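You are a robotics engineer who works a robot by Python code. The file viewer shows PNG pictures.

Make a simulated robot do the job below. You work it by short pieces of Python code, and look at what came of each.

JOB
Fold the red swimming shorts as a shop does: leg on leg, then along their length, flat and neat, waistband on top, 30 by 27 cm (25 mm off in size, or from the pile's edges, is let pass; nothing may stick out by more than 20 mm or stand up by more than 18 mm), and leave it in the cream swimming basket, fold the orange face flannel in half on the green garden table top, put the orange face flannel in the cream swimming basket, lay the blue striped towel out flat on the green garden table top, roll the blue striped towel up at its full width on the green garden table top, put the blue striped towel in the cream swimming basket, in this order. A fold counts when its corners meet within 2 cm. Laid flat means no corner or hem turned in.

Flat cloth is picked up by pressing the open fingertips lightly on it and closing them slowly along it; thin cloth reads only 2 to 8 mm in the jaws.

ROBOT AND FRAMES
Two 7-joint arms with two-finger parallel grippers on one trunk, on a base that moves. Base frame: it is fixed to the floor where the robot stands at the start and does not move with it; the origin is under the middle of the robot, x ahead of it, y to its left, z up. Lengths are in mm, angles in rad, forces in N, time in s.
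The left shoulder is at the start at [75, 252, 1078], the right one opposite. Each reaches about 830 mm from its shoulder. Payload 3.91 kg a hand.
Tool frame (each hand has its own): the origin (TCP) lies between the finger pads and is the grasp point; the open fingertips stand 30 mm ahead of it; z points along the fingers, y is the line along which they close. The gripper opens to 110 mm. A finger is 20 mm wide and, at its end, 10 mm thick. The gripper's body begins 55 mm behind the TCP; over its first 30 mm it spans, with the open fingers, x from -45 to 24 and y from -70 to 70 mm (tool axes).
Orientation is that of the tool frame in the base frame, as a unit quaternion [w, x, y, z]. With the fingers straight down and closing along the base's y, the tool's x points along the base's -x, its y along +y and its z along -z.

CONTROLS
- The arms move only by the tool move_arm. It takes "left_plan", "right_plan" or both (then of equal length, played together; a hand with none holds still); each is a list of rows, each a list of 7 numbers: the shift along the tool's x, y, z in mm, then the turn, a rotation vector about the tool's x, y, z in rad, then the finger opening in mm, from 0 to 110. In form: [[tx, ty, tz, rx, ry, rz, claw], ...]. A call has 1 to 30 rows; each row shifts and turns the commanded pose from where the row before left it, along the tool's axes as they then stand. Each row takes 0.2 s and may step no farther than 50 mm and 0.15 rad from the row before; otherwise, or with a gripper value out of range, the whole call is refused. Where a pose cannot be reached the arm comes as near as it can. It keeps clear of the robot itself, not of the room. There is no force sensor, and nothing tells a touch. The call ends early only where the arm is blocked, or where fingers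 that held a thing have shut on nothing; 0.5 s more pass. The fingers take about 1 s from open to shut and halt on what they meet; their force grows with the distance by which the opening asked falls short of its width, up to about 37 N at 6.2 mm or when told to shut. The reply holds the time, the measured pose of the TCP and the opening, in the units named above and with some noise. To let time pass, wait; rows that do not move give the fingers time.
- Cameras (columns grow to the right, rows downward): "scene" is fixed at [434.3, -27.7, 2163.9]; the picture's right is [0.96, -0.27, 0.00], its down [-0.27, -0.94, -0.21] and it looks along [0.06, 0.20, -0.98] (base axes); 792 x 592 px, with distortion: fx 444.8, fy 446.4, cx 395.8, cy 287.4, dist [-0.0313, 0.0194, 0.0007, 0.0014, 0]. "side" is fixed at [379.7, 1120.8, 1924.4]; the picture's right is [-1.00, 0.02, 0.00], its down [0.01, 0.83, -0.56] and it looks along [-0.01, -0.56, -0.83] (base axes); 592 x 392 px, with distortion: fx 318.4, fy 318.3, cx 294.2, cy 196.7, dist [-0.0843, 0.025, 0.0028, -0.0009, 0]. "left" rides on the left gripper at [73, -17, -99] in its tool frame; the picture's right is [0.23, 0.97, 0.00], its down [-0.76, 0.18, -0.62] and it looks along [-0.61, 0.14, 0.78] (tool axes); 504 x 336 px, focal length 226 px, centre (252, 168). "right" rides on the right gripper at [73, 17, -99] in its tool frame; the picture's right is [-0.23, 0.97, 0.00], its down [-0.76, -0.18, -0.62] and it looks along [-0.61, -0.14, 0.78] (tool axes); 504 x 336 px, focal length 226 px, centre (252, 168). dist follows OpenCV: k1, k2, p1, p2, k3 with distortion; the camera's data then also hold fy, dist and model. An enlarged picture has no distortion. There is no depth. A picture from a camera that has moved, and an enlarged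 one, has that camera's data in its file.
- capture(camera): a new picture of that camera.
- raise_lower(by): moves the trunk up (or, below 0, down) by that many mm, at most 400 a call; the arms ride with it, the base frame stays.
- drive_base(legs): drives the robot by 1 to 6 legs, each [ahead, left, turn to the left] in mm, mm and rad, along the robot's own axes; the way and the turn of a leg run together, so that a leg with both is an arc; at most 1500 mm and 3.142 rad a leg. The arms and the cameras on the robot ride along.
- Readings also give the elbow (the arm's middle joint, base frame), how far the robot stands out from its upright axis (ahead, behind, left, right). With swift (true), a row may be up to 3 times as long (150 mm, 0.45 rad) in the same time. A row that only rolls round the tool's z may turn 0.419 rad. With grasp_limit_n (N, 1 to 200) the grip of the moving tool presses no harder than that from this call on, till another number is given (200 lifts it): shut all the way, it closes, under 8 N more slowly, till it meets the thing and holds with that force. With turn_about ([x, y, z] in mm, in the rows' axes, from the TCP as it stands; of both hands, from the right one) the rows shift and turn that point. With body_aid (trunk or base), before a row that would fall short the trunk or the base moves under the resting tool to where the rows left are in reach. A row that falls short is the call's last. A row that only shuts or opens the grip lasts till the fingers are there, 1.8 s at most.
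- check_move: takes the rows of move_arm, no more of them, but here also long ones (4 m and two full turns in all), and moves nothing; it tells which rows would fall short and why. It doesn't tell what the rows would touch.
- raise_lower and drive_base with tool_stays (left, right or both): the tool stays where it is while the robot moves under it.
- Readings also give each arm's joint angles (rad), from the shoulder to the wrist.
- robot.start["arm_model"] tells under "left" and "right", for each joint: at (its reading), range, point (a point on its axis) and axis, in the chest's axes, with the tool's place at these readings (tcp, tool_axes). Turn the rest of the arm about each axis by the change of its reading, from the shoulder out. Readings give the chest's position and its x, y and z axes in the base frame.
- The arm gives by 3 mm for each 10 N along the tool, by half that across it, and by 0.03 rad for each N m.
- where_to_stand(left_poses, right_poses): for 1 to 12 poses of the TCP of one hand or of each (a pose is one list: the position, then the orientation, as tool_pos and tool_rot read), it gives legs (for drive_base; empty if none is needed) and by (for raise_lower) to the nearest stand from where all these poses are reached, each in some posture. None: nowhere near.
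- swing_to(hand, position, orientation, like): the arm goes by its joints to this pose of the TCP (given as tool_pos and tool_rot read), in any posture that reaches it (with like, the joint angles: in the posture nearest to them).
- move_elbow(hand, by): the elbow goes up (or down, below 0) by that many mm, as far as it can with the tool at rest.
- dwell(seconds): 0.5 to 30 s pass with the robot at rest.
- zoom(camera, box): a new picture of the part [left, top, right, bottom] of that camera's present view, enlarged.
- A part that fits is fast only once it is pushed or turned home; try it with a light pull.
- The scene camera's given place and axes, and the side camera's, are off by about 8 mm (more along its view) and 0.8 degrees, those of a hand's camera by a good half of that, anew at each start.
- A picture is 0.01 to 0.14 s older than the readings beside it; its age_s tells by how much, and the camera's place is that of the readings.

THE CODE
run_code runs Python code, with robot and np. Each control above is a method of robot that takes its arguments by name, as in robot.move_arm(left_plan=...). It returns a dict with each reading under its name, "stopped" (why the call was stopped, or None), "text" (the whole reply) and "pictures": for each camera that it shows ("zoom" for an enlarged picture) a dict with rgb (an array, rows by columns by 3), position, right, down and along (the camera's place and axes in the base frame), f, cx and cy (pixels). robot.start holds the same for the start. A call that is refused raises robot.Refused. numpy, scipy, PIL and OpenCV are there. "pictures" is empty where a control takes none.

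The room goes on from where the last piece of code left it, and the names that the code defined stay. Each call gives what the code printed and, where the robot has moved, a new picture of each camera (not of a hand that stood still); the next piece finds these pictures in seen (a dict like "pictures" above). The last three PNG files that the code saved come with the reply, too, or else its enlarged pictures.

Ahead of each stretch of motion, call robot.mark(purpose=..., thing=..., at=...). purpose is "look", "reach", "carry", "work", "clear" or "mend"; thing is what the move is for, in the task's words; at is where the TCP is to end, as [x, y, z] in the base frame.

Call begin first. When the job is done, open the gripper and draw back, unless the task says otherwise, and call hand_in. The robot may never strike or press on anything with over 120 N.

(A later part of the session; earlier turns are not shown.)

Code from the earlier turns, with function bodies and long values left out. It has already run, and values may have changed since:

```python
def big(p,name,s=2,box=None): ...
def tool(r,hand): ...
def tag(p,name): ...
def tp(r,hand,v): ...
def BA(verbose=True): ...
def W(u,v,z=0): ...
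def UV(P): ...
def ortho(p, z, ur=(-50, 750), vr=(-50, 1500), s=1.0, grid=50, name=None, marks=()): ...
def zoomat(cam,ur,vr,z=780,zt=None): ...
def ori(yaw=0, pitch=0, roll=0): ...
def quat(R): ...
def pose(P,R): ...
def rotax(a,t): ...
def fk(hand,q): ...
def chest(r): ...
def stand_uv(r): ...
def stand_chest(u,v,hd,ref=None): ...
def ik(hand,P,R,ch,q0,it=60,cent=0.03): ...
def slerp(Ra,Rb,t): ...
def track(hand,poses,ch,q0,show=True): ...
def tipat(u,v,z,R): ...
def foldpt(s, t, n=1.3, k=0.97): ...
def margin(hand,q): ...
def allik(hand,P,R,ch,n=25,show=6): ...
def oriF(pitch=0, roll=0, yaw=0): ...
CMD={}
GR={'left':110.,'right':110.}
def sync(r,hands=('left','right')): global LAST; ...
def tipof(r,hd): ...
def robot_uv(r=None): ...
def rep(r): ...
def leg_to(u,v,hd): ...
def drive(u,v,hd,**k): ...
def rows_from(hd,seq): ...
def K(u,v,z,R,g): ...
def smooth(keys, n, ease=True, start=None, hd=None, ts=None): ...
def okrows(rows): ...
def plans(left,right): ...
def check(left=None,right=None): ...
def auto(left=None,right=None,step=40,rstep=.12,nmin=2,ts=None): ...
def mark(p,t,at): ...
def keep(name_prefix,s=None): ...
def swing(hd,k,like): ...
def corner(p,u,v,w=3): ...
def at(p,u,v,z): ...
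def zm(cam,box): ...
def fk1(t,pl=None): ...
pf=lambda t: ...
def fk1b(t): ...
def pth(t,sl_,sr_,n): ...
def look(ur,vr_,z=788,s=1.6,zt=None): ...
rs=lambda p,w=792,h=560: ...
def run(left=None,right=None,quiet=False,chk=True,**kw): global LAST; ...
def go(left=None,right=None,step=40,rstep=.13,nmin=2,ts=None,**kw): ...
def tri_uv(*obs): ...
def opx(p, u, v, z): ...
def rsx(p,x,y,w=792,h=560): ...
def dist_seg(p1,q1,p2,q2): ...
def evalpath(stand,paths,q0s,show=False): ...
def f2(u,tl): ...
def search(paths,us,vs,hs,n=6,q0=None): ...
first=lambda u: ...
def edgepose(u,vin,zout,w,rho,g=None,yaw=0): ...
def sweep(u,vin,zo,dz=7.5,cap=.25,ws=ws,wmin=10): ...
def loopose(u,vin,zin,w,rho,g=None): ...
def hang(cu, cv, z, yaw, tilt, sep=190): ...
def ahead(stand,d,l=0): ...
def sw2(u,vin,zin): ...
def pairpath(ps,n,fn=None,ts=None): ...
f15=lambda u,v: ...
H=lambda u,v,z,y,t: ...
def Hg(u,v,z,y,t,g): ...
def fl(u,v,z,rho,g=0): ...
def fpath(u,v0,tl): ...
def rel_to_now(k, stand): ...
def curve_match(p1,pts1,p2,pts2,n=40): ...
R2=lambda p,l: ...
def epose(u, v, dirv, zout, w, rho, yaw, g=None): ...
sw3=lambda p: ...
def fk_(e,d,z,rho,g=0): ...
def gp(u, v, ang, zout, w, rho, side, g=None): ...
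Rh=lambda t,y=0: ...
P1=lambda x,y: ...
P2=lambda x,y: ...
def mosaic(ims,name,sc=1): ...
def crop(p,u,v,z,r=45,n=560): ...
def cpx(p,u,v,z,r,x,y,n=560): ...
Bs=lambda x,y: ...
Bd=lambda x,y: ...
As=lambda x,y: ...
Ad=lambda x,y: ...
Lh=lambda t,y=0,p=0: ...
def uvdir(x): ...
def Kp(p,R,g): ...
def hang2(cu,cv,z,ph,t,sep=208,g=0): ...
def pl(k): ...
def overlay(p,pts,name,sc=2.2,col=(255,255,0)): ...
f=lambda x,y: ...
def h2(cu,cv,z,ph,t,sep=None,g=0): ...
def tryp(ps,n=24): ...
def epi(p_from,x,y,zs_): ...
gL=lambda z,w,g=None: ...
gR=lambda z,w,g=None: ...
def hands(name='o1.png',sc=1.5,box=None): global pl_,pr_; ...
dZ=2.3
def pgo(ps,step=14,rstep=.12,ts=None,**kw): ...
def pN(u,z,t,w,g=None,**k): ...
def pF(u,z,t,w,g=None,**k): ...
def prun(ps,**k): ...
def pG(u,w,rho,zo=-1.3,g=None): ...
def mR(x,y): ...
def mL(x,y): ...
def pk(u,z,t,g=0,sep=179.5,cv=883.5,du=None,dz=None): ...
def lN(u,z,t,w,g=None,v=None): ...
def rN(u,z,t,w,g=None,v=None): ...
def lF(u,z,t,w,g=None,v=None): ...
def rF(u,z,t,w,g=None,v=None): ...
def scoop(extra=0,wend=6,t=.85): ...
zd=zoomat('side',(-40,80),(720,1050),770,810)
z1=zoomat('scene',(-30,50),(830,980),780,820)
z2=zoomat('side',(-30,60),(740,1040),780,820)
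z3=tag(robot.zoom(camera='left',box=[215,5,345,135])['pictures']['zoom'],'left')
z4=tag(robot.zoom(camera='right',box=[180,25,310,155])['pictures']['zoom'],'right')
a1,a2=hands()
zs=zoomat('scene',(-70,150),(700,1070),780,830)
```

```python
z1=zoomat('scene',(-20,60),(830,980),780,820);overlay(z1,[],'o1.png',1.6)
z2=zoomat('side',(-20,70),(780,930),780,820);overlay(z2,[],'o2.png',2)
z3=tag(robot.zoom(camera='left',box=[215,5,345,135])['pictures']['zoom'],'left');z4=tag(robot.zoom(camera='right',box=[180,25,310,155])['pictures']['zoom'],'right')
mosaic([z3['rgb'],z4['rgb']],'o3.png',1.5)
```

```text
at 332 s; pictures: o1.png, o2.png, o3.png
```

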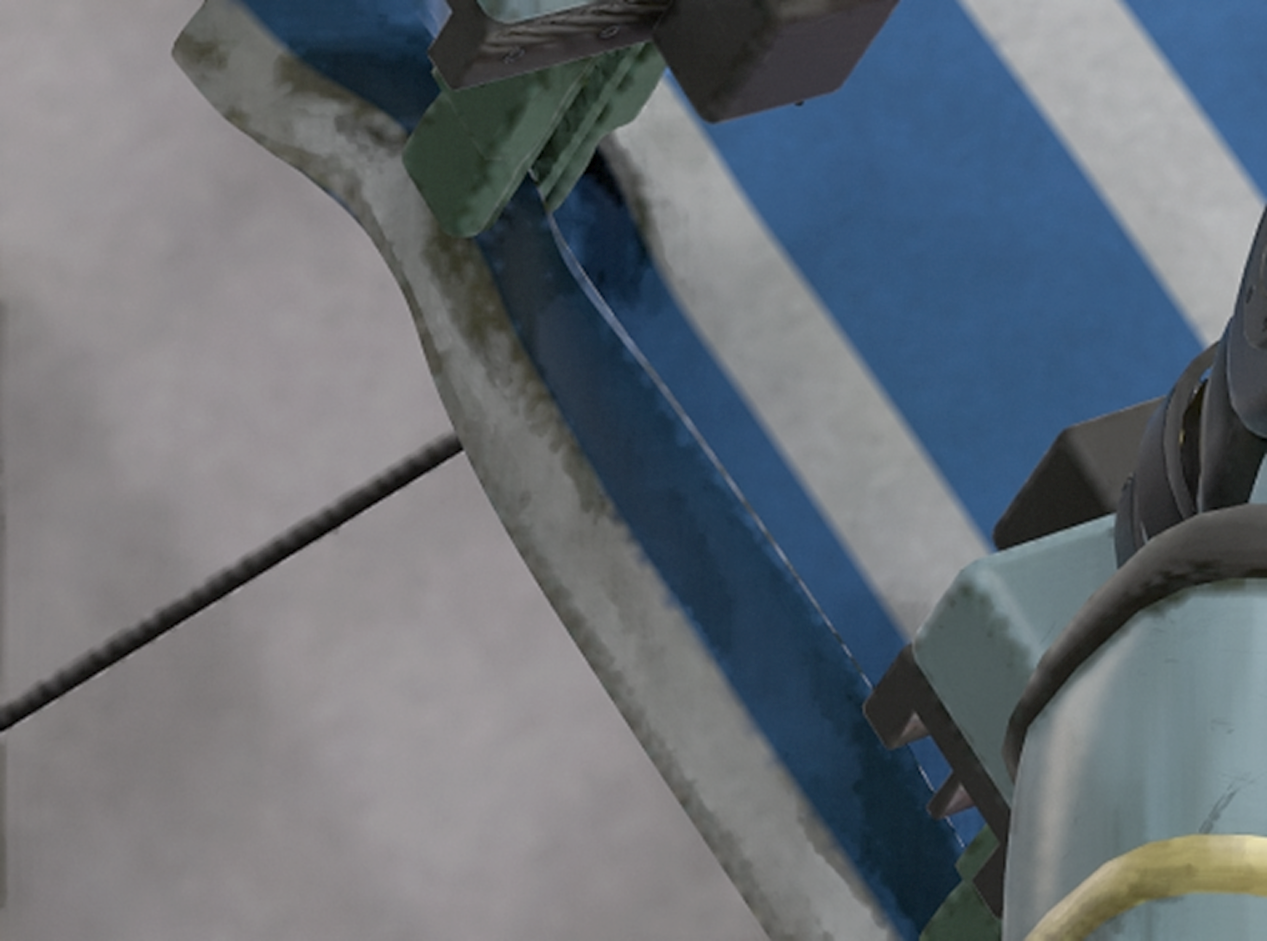

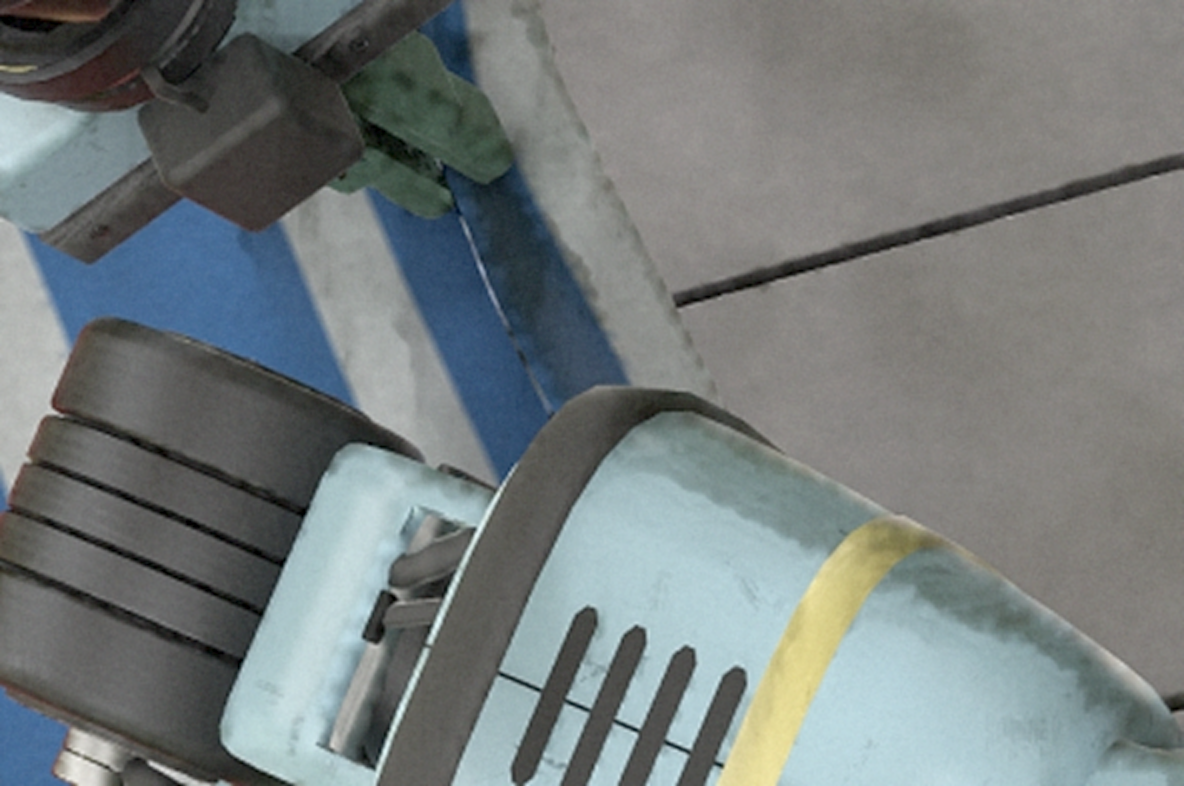

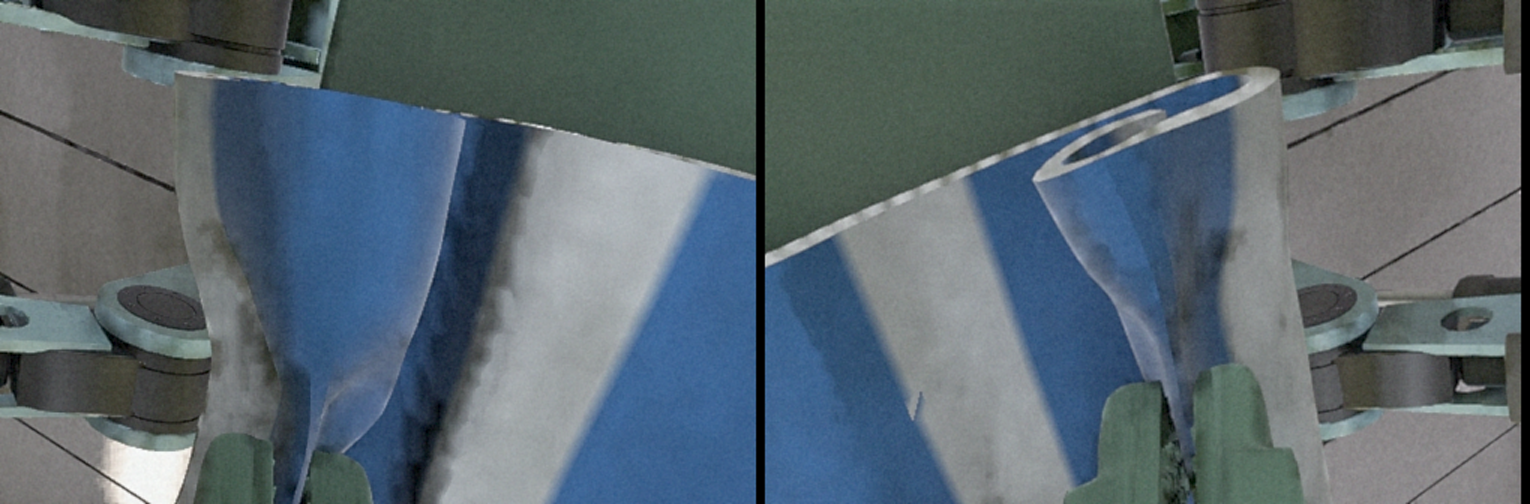

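```python
prun([pk(27,795.5,-.66,dz=1),pk(24,794.6,-.66,du=1,dz=1),pk(19,794.6,-.66,du=2.5,dz=1),pk(14,794.6,-.66,du=4,dz=1),pk(14,799,-.66,du=4)])
dU=3.
mark('reach','blue striped towel',W(-20,883,790))
ps=[pN(14,806,-.6,12),pN(15,811,-.49,20),pN(16,813,-.37,27),pN(16,813,-.25,32),pN(15,813,-.12,35),pN(12,814,.01,36),pN(6,816,.14,37,du=2)]
dU=0.
ps+=[pN(-3,818,.27,38),pN(-15,818,.4,39),pN(-28,813,.53,40),pN(-39,803,.65,41),pN(-42,791,.76,42),pN(-37,780,.85,43)]
prun(ps)
def views():
    global a1,a2,zs,zd
    a1,a2=hands()
    zs=zoomat('scene',(-70,150),(700,1070),780,830);ortho(zs,785,(-50,110),(720,1060),3.5,name='o3.png',grid=20)
    zd=zoomat('side',(-40,80),(720,1050),770,810);big(zd,'o2.png',2)
views()
```

```text
t 332.9 stopped None stand [-372.0, 907.0, -0.005] chestz 1222
 left tip [ 13.9 973.  798.2] meas-cmd [-0.1 -0.2 -0.8] rot 0.005 w 4.5 q [ 1.35  0.22 -1.48  1.13  1.65 -1.74 -0.63] elbow [ -45. 1199. 1055.]
 right tip [ 17.4 793.6 802.2] meas-cmd [-0.6 -0.1  0.9] rot 0.004 w 3.8 q [ 1.39  0.32 -1.52  1.2   1.69 -1.73 -0.68] elbow [ -50.  578. 1067.]
t 336.2 stopped None stand [-372.0, 907.0, -0.005] chestz 1223
 left tip [-23.8 973.2 795.6] meas-cmd [-1.1 -0.1 -0.7] rot 0.007 w 42.3 q [ 1.23  0.37 -2.03  2.13 -0.09 -1.76  0.42] elbow [ -84. 1253. 1017.]
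 right tip [-23.7 793.8 799.2] meas-cmd [-1.  -0.1  0.6] rot 0.009 w 43.8 q [ 1.21  0.54 -2.02  2.22 -0.17 -1.68  0.36] elbow [-110.  506. 1025.]
at 336 s; pictures: scene, right, left, side, o1.png, o3.png, o2.png
```

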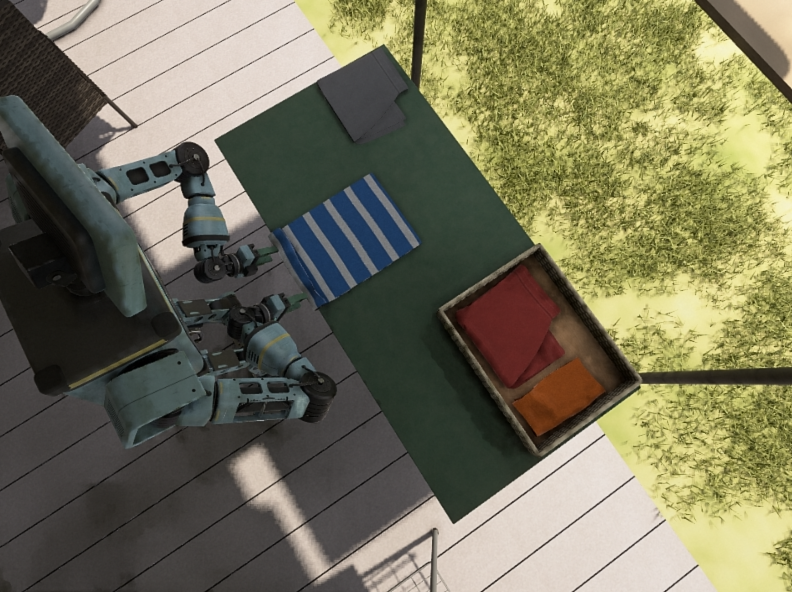

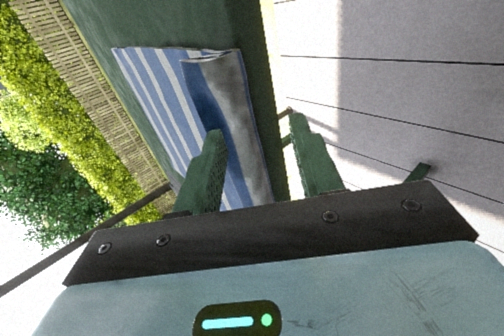

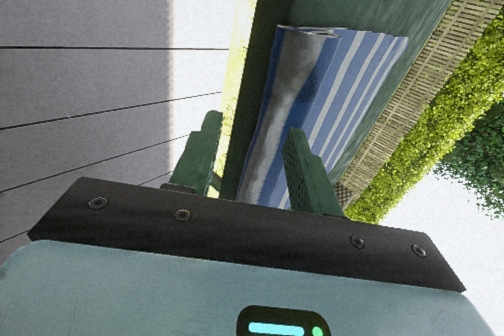

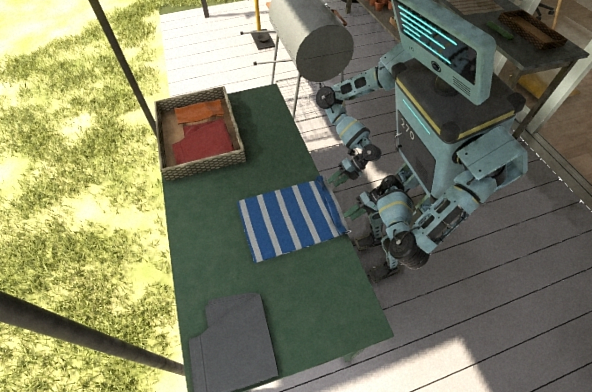

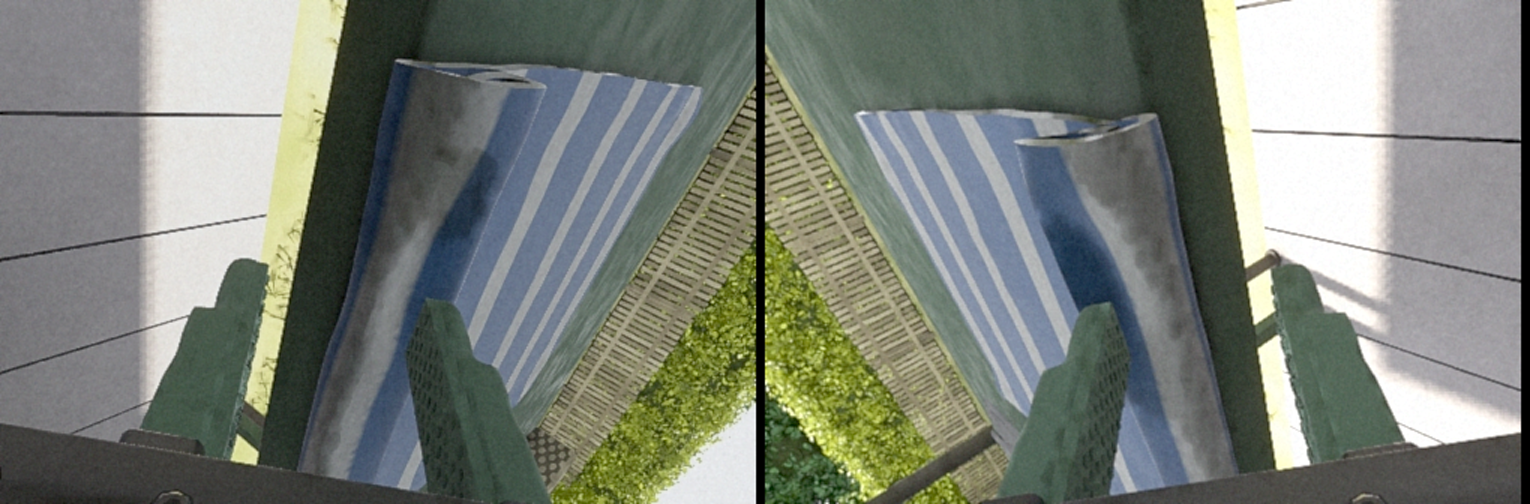

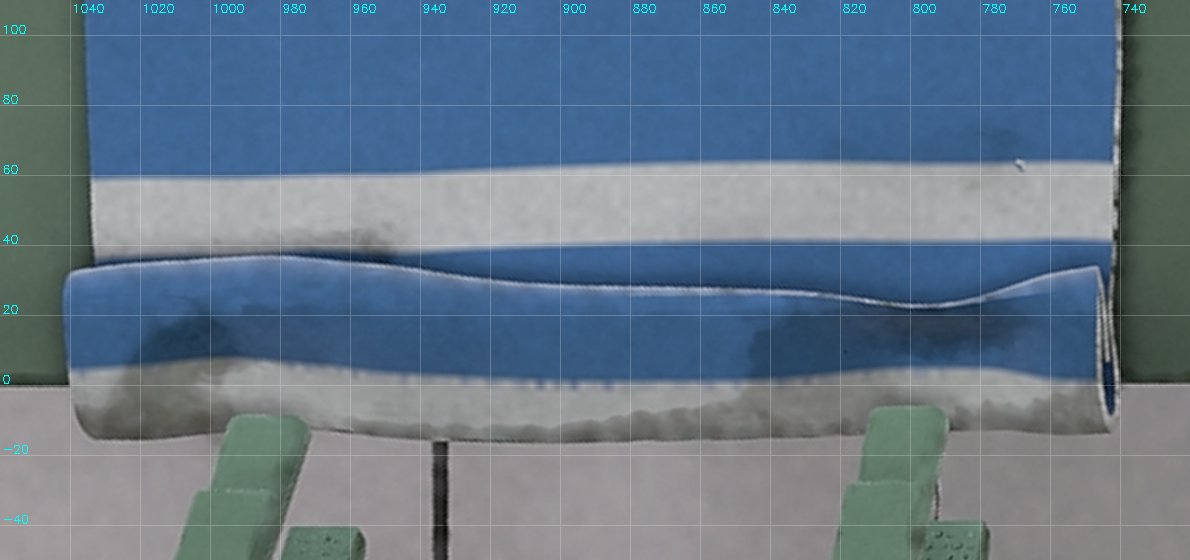

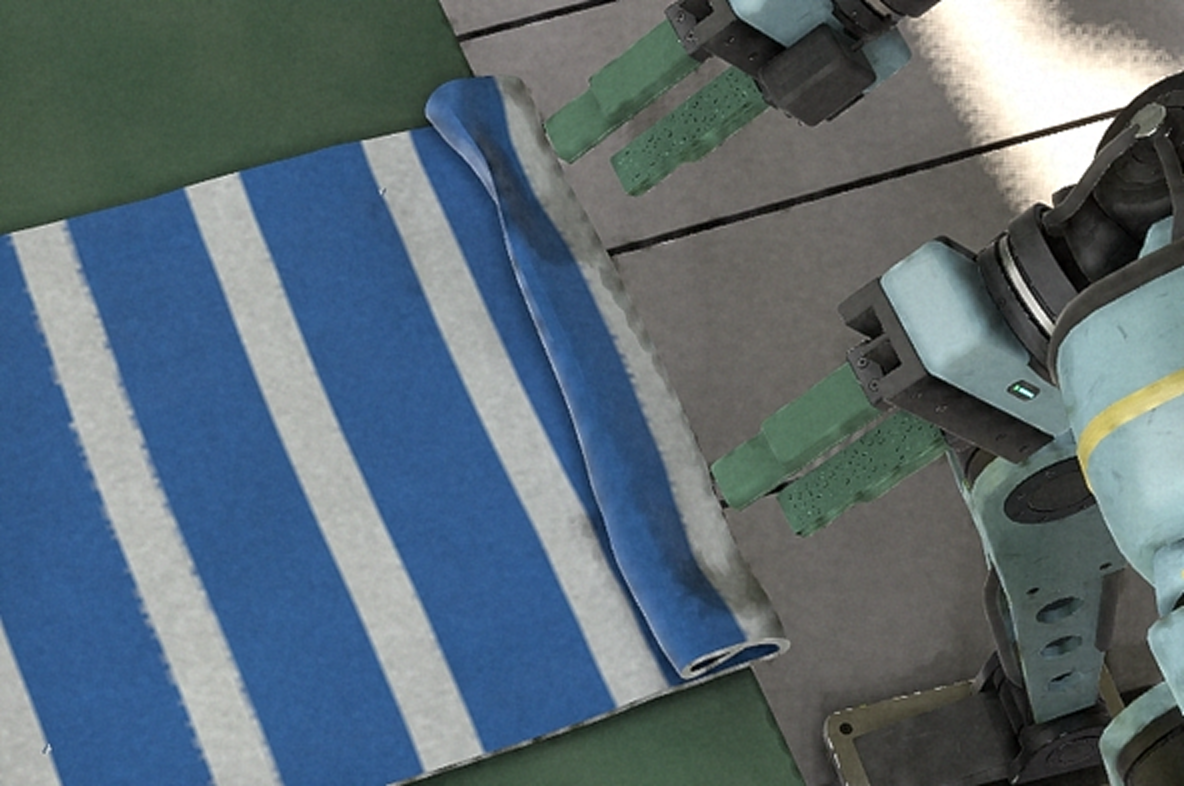

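```python
def scoop(rows,wend,t=1.0,g=0,zend=789.5):
    Lr=[lN(u,z,tt,w) for u,z,tt,w in rows]+[lN(-1,zend,t,wend,g)]*2
    Rr=[rN(u-.5,z+dZ,tt,w) for u,z,tt,w in rows]+[rN(-1.5,zend+dZ,t,wend,g)]*2
    run(Lr,Rr)
scoop([(-26,773,.93,48),(-12,771,1.0,49),(-4,774,1.0,44),(-3,780,1.0,35),(-2.5,785,1.0,25),(-1.5,788.5,1.0,14)],6)
mark('work','blue striped towel',W(21,883,806))
pgo([pk(-47,796,.85),pk(-39,811,.52),pk(-22,826,.14),pk(0,823,-.25),pk(15,814,-.55),pk(21,806,-.68)],step=17,rstep=.14,ts=[.2,.38,.55,.73,.88,1])
views()
```

```text
t 338.0 stopped None stand [-372.0, 907.0, -0.005] chestz 1223
 left tip [-3.000e-01  9.728e+02  7.910e+02] meas-cmd [-0.9 -0.3 -1. ] rot 0.004 w 7.0 q [ 1.23  0.34 -2.09  2.03 -0.22 -1.76  0.46] elbow [ -84. 1244. 1014.]
 right tip [-3.000e-01  7.947e+02  7.948e+02] meas-cmd [-0.5  0.6  0.3] rot 0.008 w 6.6 q [ 1.19  0.52 -2.05  2.11 -0.34 -1.68  0.4 ] elbow [-111.  513. 1017.]
t 342.5 stopped None stand [-372.0, 907.0, -0.005] chestz 1222
 left tip [ 21.  972.9 805.2] meas-cmd [-0.  -0.4 -0.7] rot 0.003 w 4.2 q [ 1.36  0.19 -1.45  1.09  1.65 -1.78 -0.66] elbow [ -43. 1193. 1056.]
 right tip [ 20.6 793.8 809.2] meas-cmd [-0.5 -0.1  1. ] rot 0.009 w 5.9 q [ 1.39  0.31 -1.51  1.18  1.7  -1.75 -0.7 ] elbow [ -47.  579. 1069.]
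at 343 s; pictures: scene, right, left, side, o1.png, o3.png, o2.png
```

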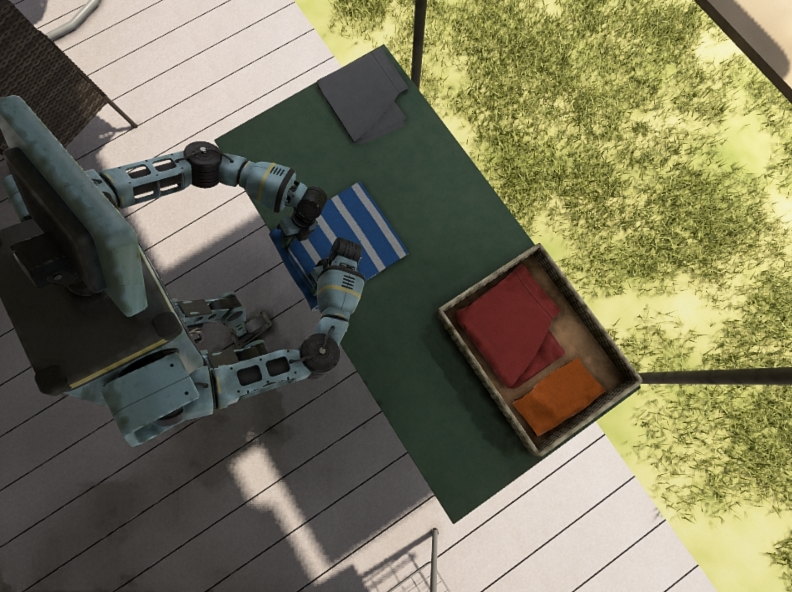

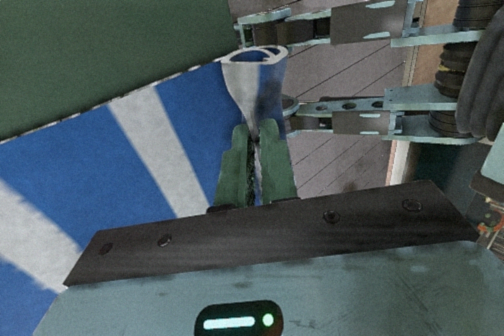

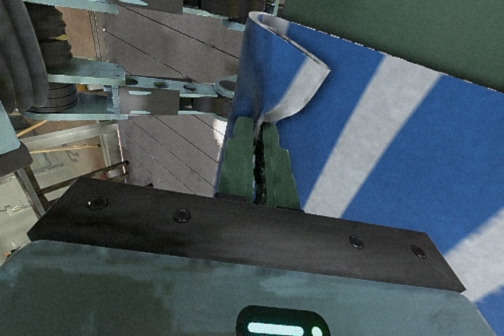

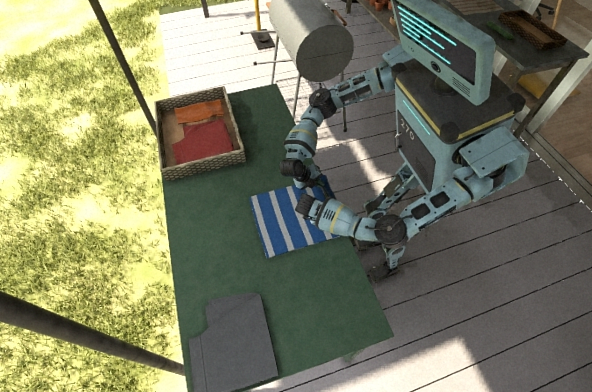

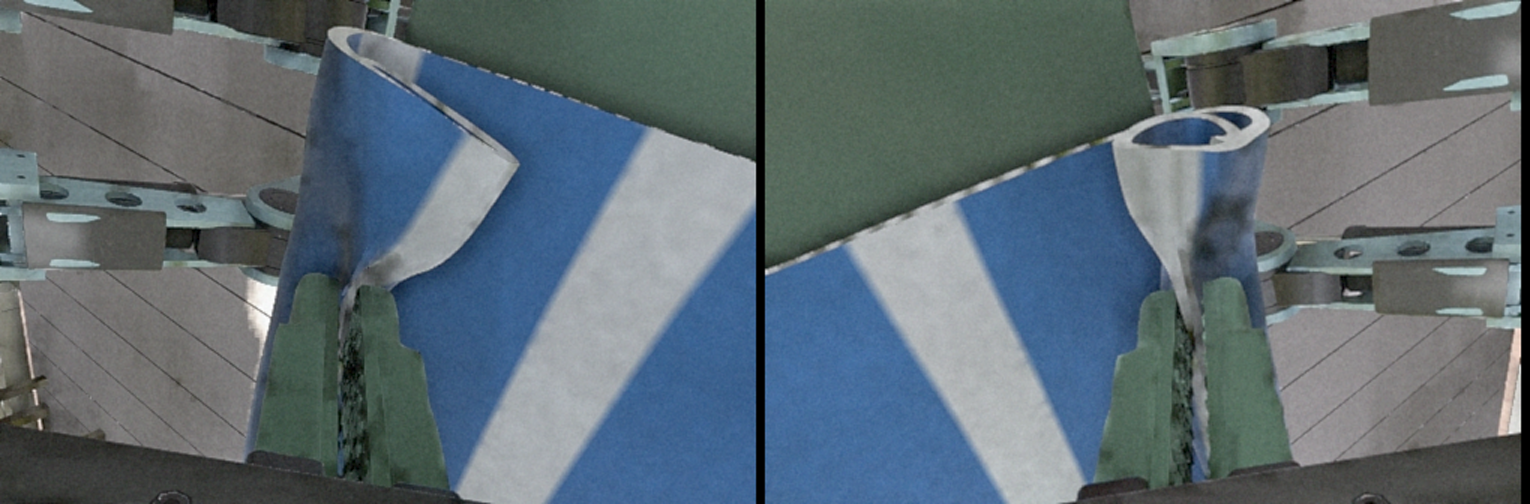

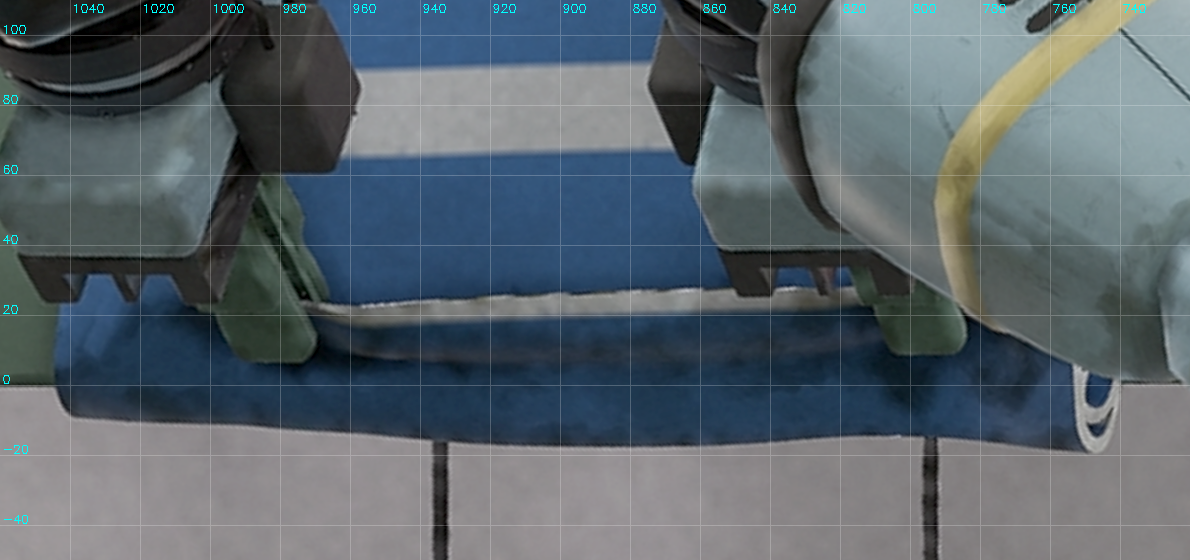

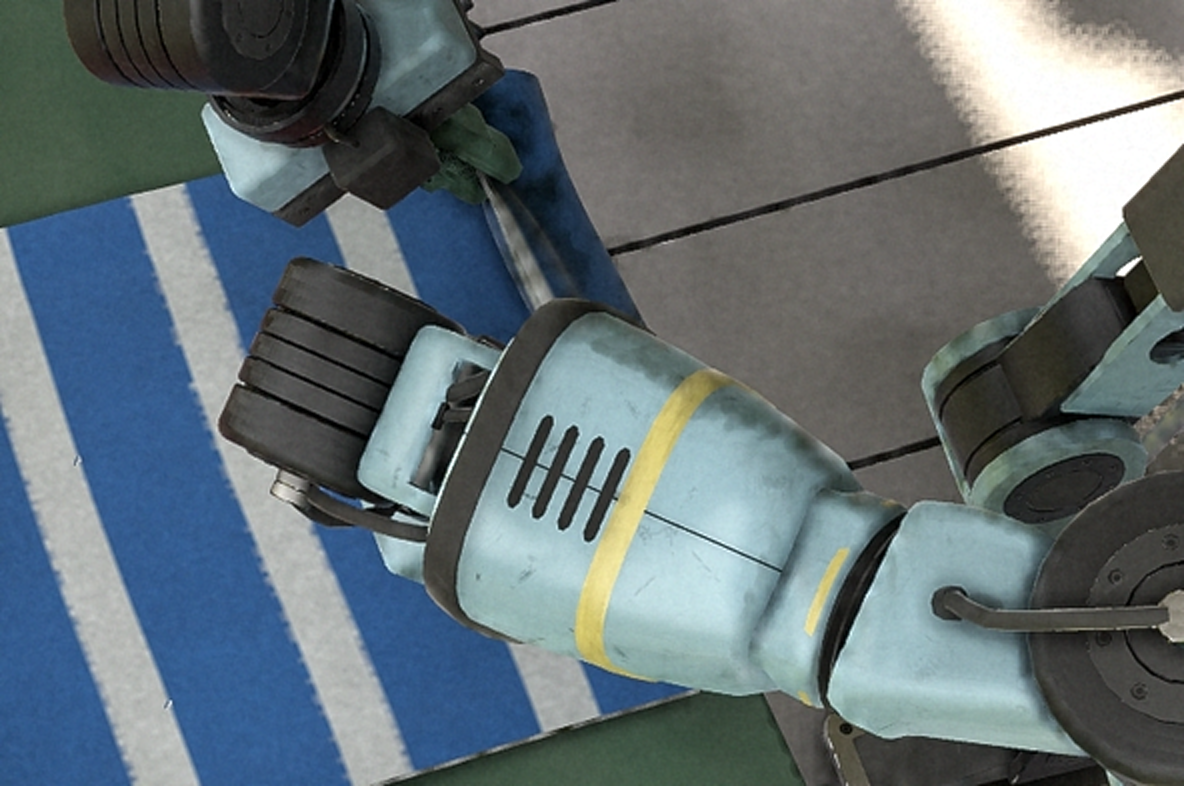

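```python
print(dU,dZ,GR,CMD)
views()
```

```text
0.0 2.3 {'left': np.float64(0.0), 'right': np.float64(0.0)} {'left': (array([230.08632912, 484.1184512 , 829.32718156]), array([[-3.02379057e-01,  7.41172798e-01, -5.99357814e-01],
       [ 9.53187760e-01,  2.35121705e-01, -1.90133841e-01],
       [-1.58975769e-17, -6.28793024e-01, -7.77572719e-01]])), 'right': (array([284.36336977, 313.02124825, 831.62718156]), array([[ 3.02379057e-01, -7.41172798e-01, -5.99357814e-01],
       [-9.53187760e-01, -2.35121705e-01, -1.90133841e-01],
       [ 1.38194287e-17,  6.28793024e-01, -7.77572719e-01]]))}
at 343 s; pictures: o1.png, o3.png, o2.png
```

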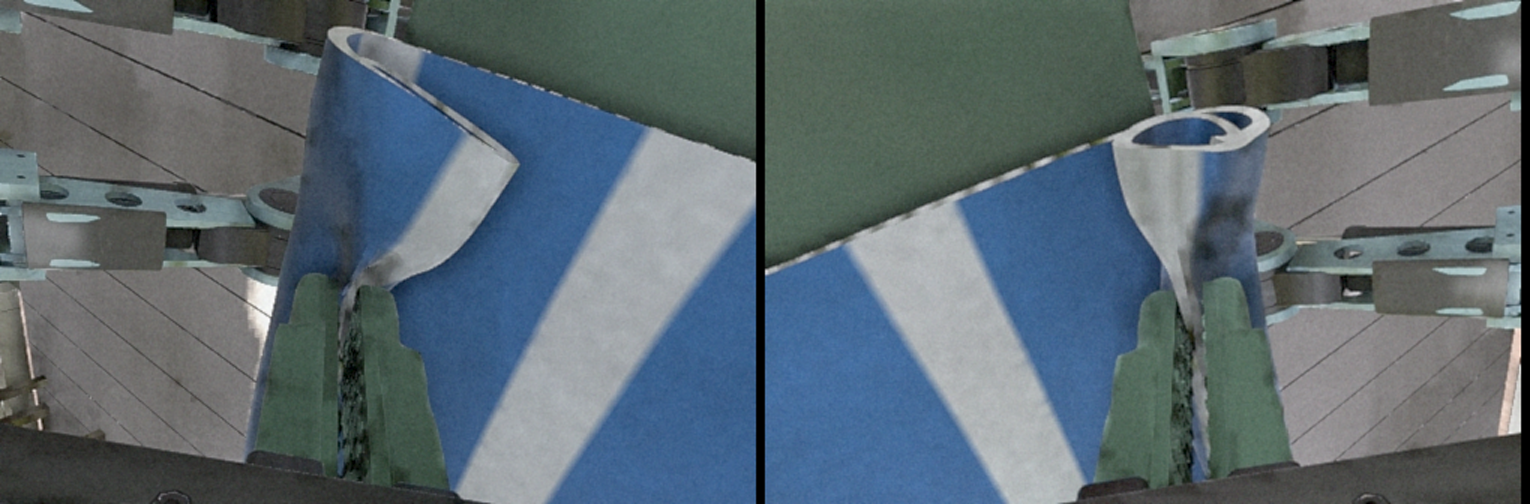

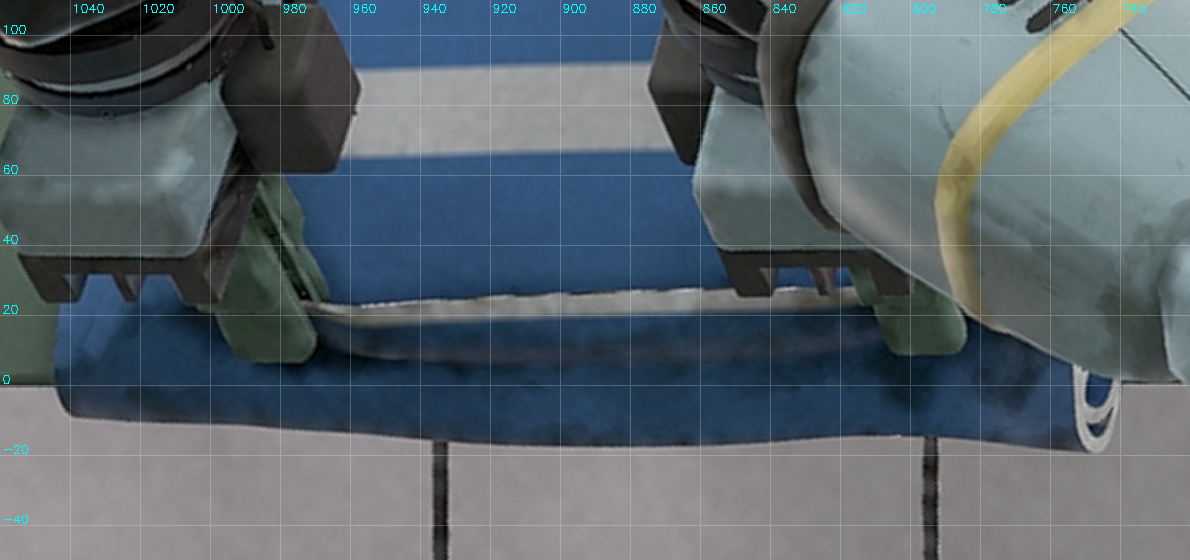

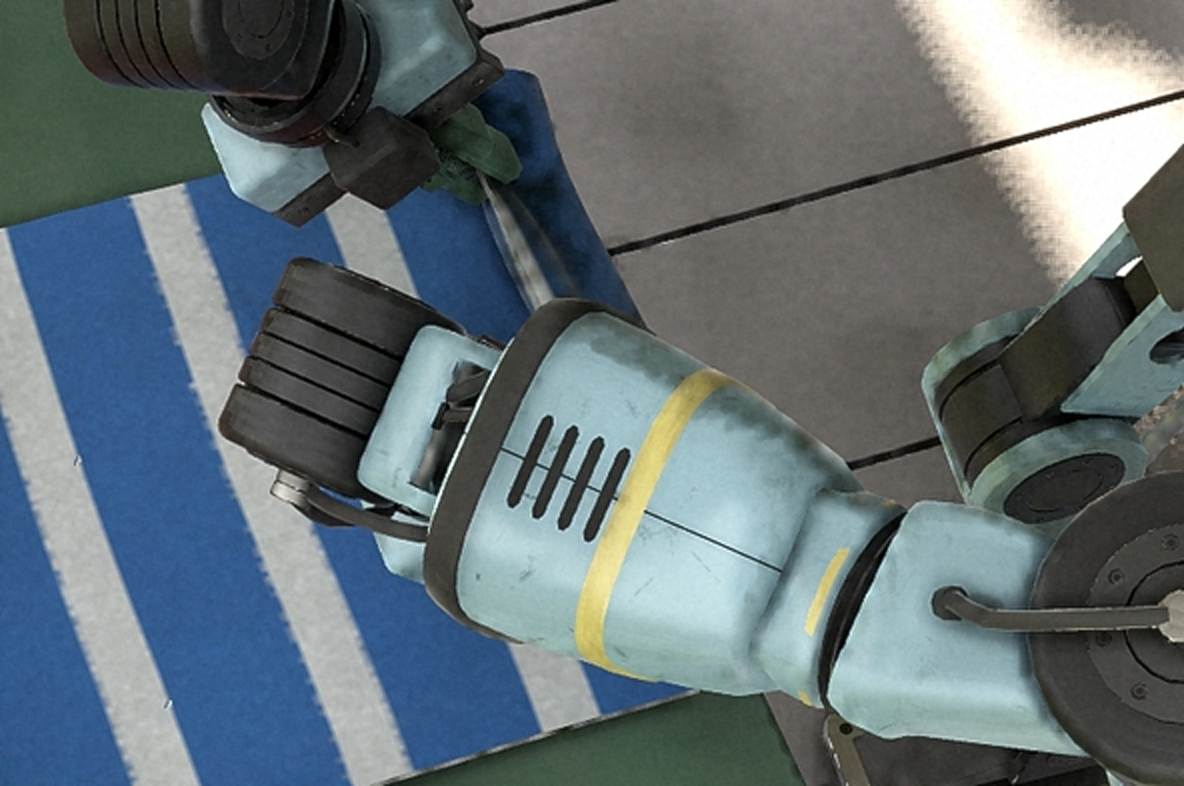

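```python
mark('work','blue striped towel',W(28,883,801))
prun([pk(24,804,-.68,du=3),pk(27,801,-.68,du=5),pk(27,799,-.68,du=5)])
views()
```

```text
t 343.6 stopped None stand [-372.0, 907.0, -0.005] chestz 1222
 left tip [ 26.7 972.8 799.1] meas-cmd [-0.4 -0.5  0.2] rot 0.004 w 4.2 q [ 1.35  0.17 -1.46  1.03  1.64 -1.78 -0.7 ] elbow [ -43. 1185. 1056.]
 right tip [ 31.4 794.2 802.3] meas-cmd [-0.6  0.3  1. ] rot 0.003 w 6.3 q [ 1.39  0.27 -1.52  1.08  1.7  -1.76 -0.75] elbow [ -45.  593. 1067.]
at 344 s; pictures: scene, right, left, side, o1.png, o3.png, o2.png
```

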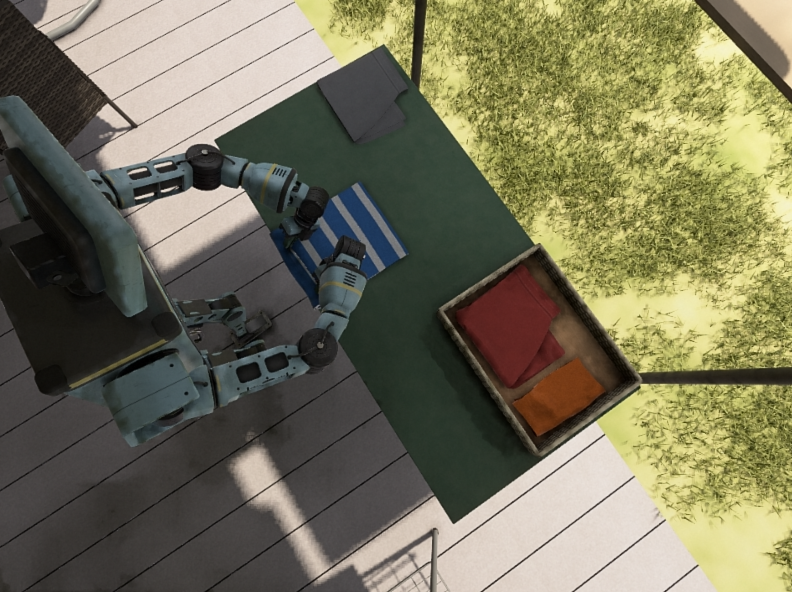

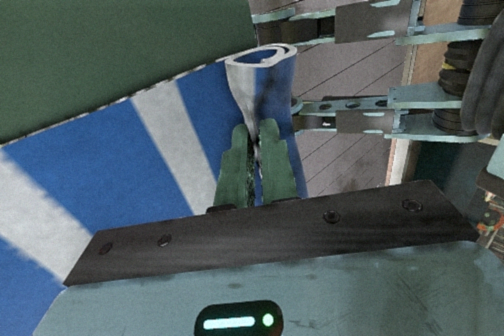

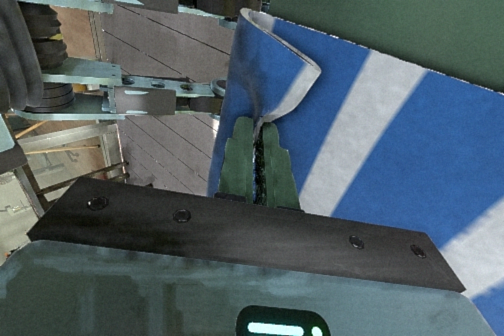

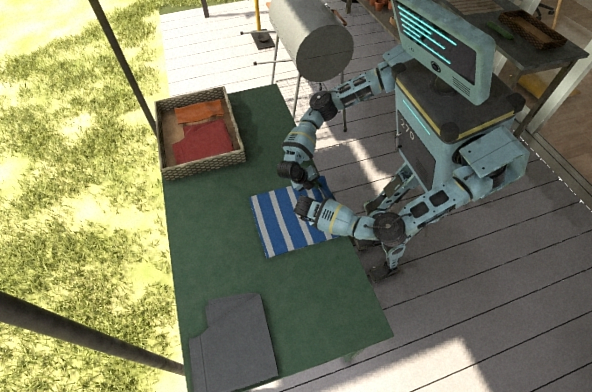

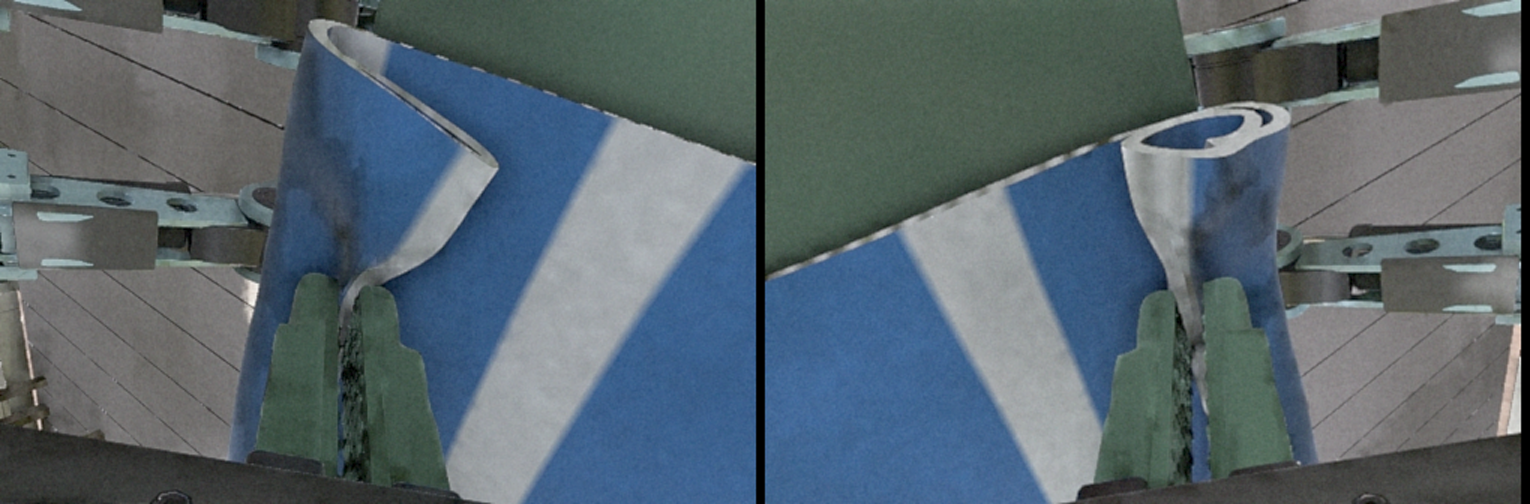

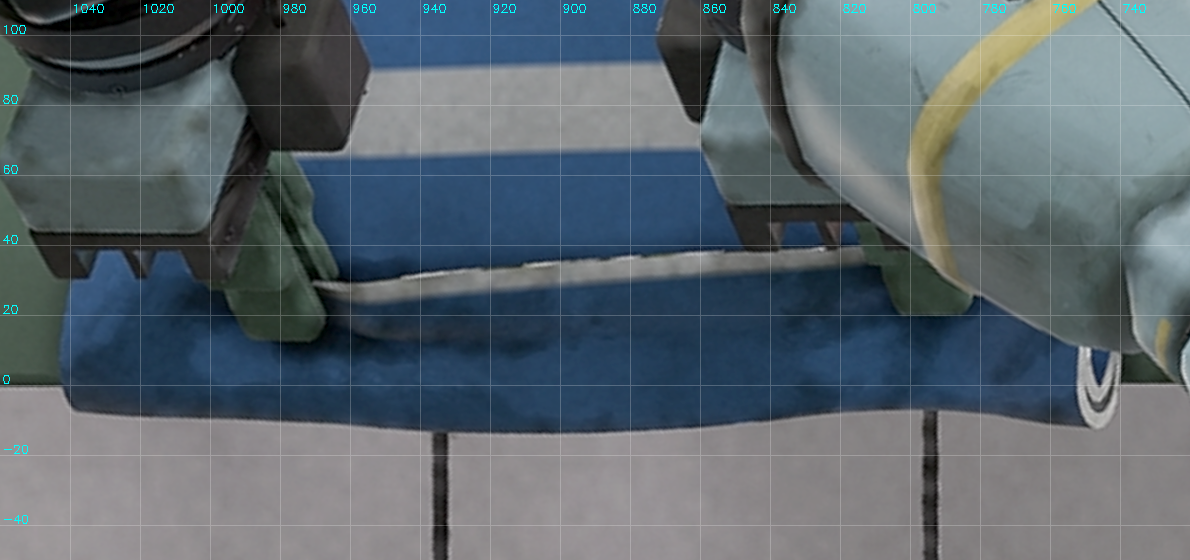

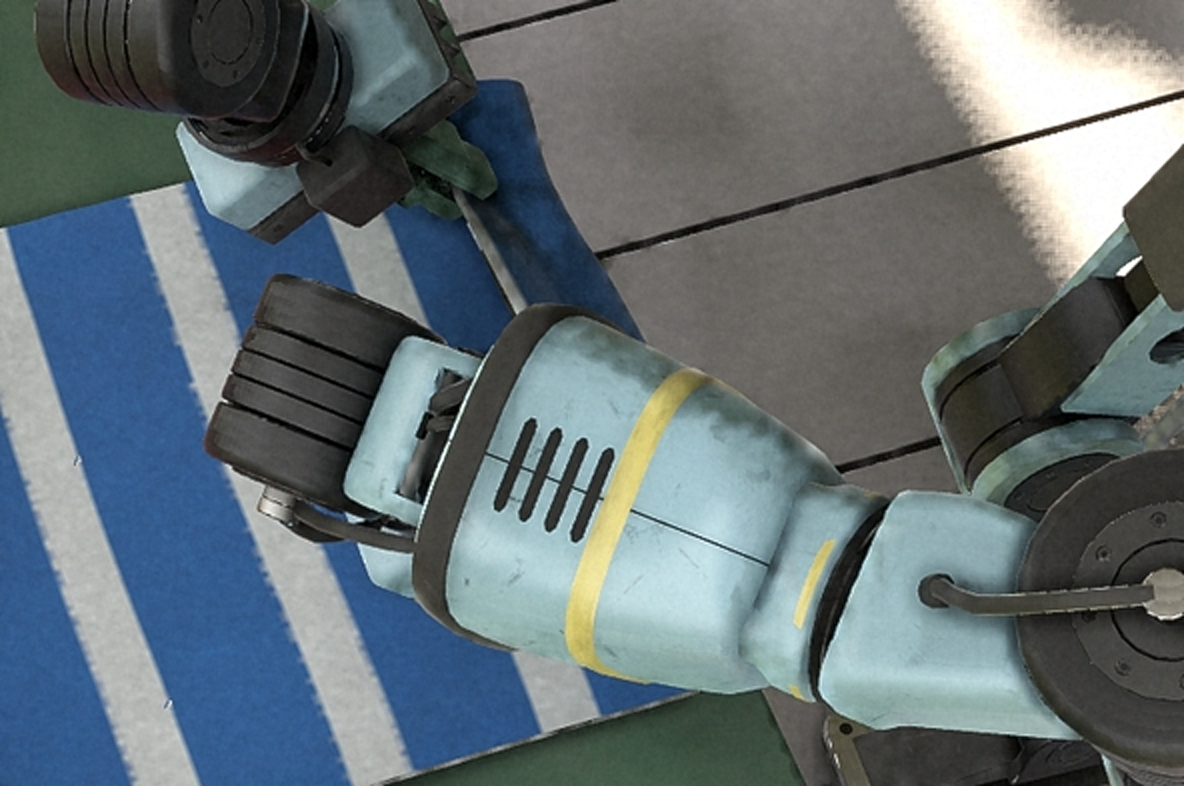

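```python
mark('reach','blue striped towel',W(-20,883,798))
seq=[(25,806,-.6,12),(26,812,-.49,20),(27,817,-.37,27),(26,820,-.25,32),(23,822,-.12,35),(17,824,.01,37),(8,826,.14,39),(-3,826,.27,41),(-16,823,.4,43),(-29,816,.53,44),(-39,805,.65,45),(-42,792,.76,46),(-37,781,.85,47)]
dus=[5,5,5,4,3,2,1,0,0,0,0,0,0]
prun([pN(*s_,du=d_) for s_,d_ in zip(seq,dus)])
views()
```

```text
t 346.7 stopped None stand [-372.0, 907.0, -0.005] chestz 1222
 left tip [-22.6 973.2 798.4] meas-cmd [-1.2  0.  -0.4] rot 0.004 w 46.2 q [ 1.26  0.36 -2.05  2.14 -0.06 -1.77  0.44] elbow [ -79. 1251. 1022.]
 right tip [-22.  794.1 801.6] meas-cmd [-0.6  0.4  0.5] rot 0.004 w 46.2 q [ 1.23  0.53 -2.02  2.22 -0.16 -1.7   0.37] elbow [-106.  507. 1027.]
at 347 s; pictures: scene, right, left, side, o1.png, o3.png, o2.png
```

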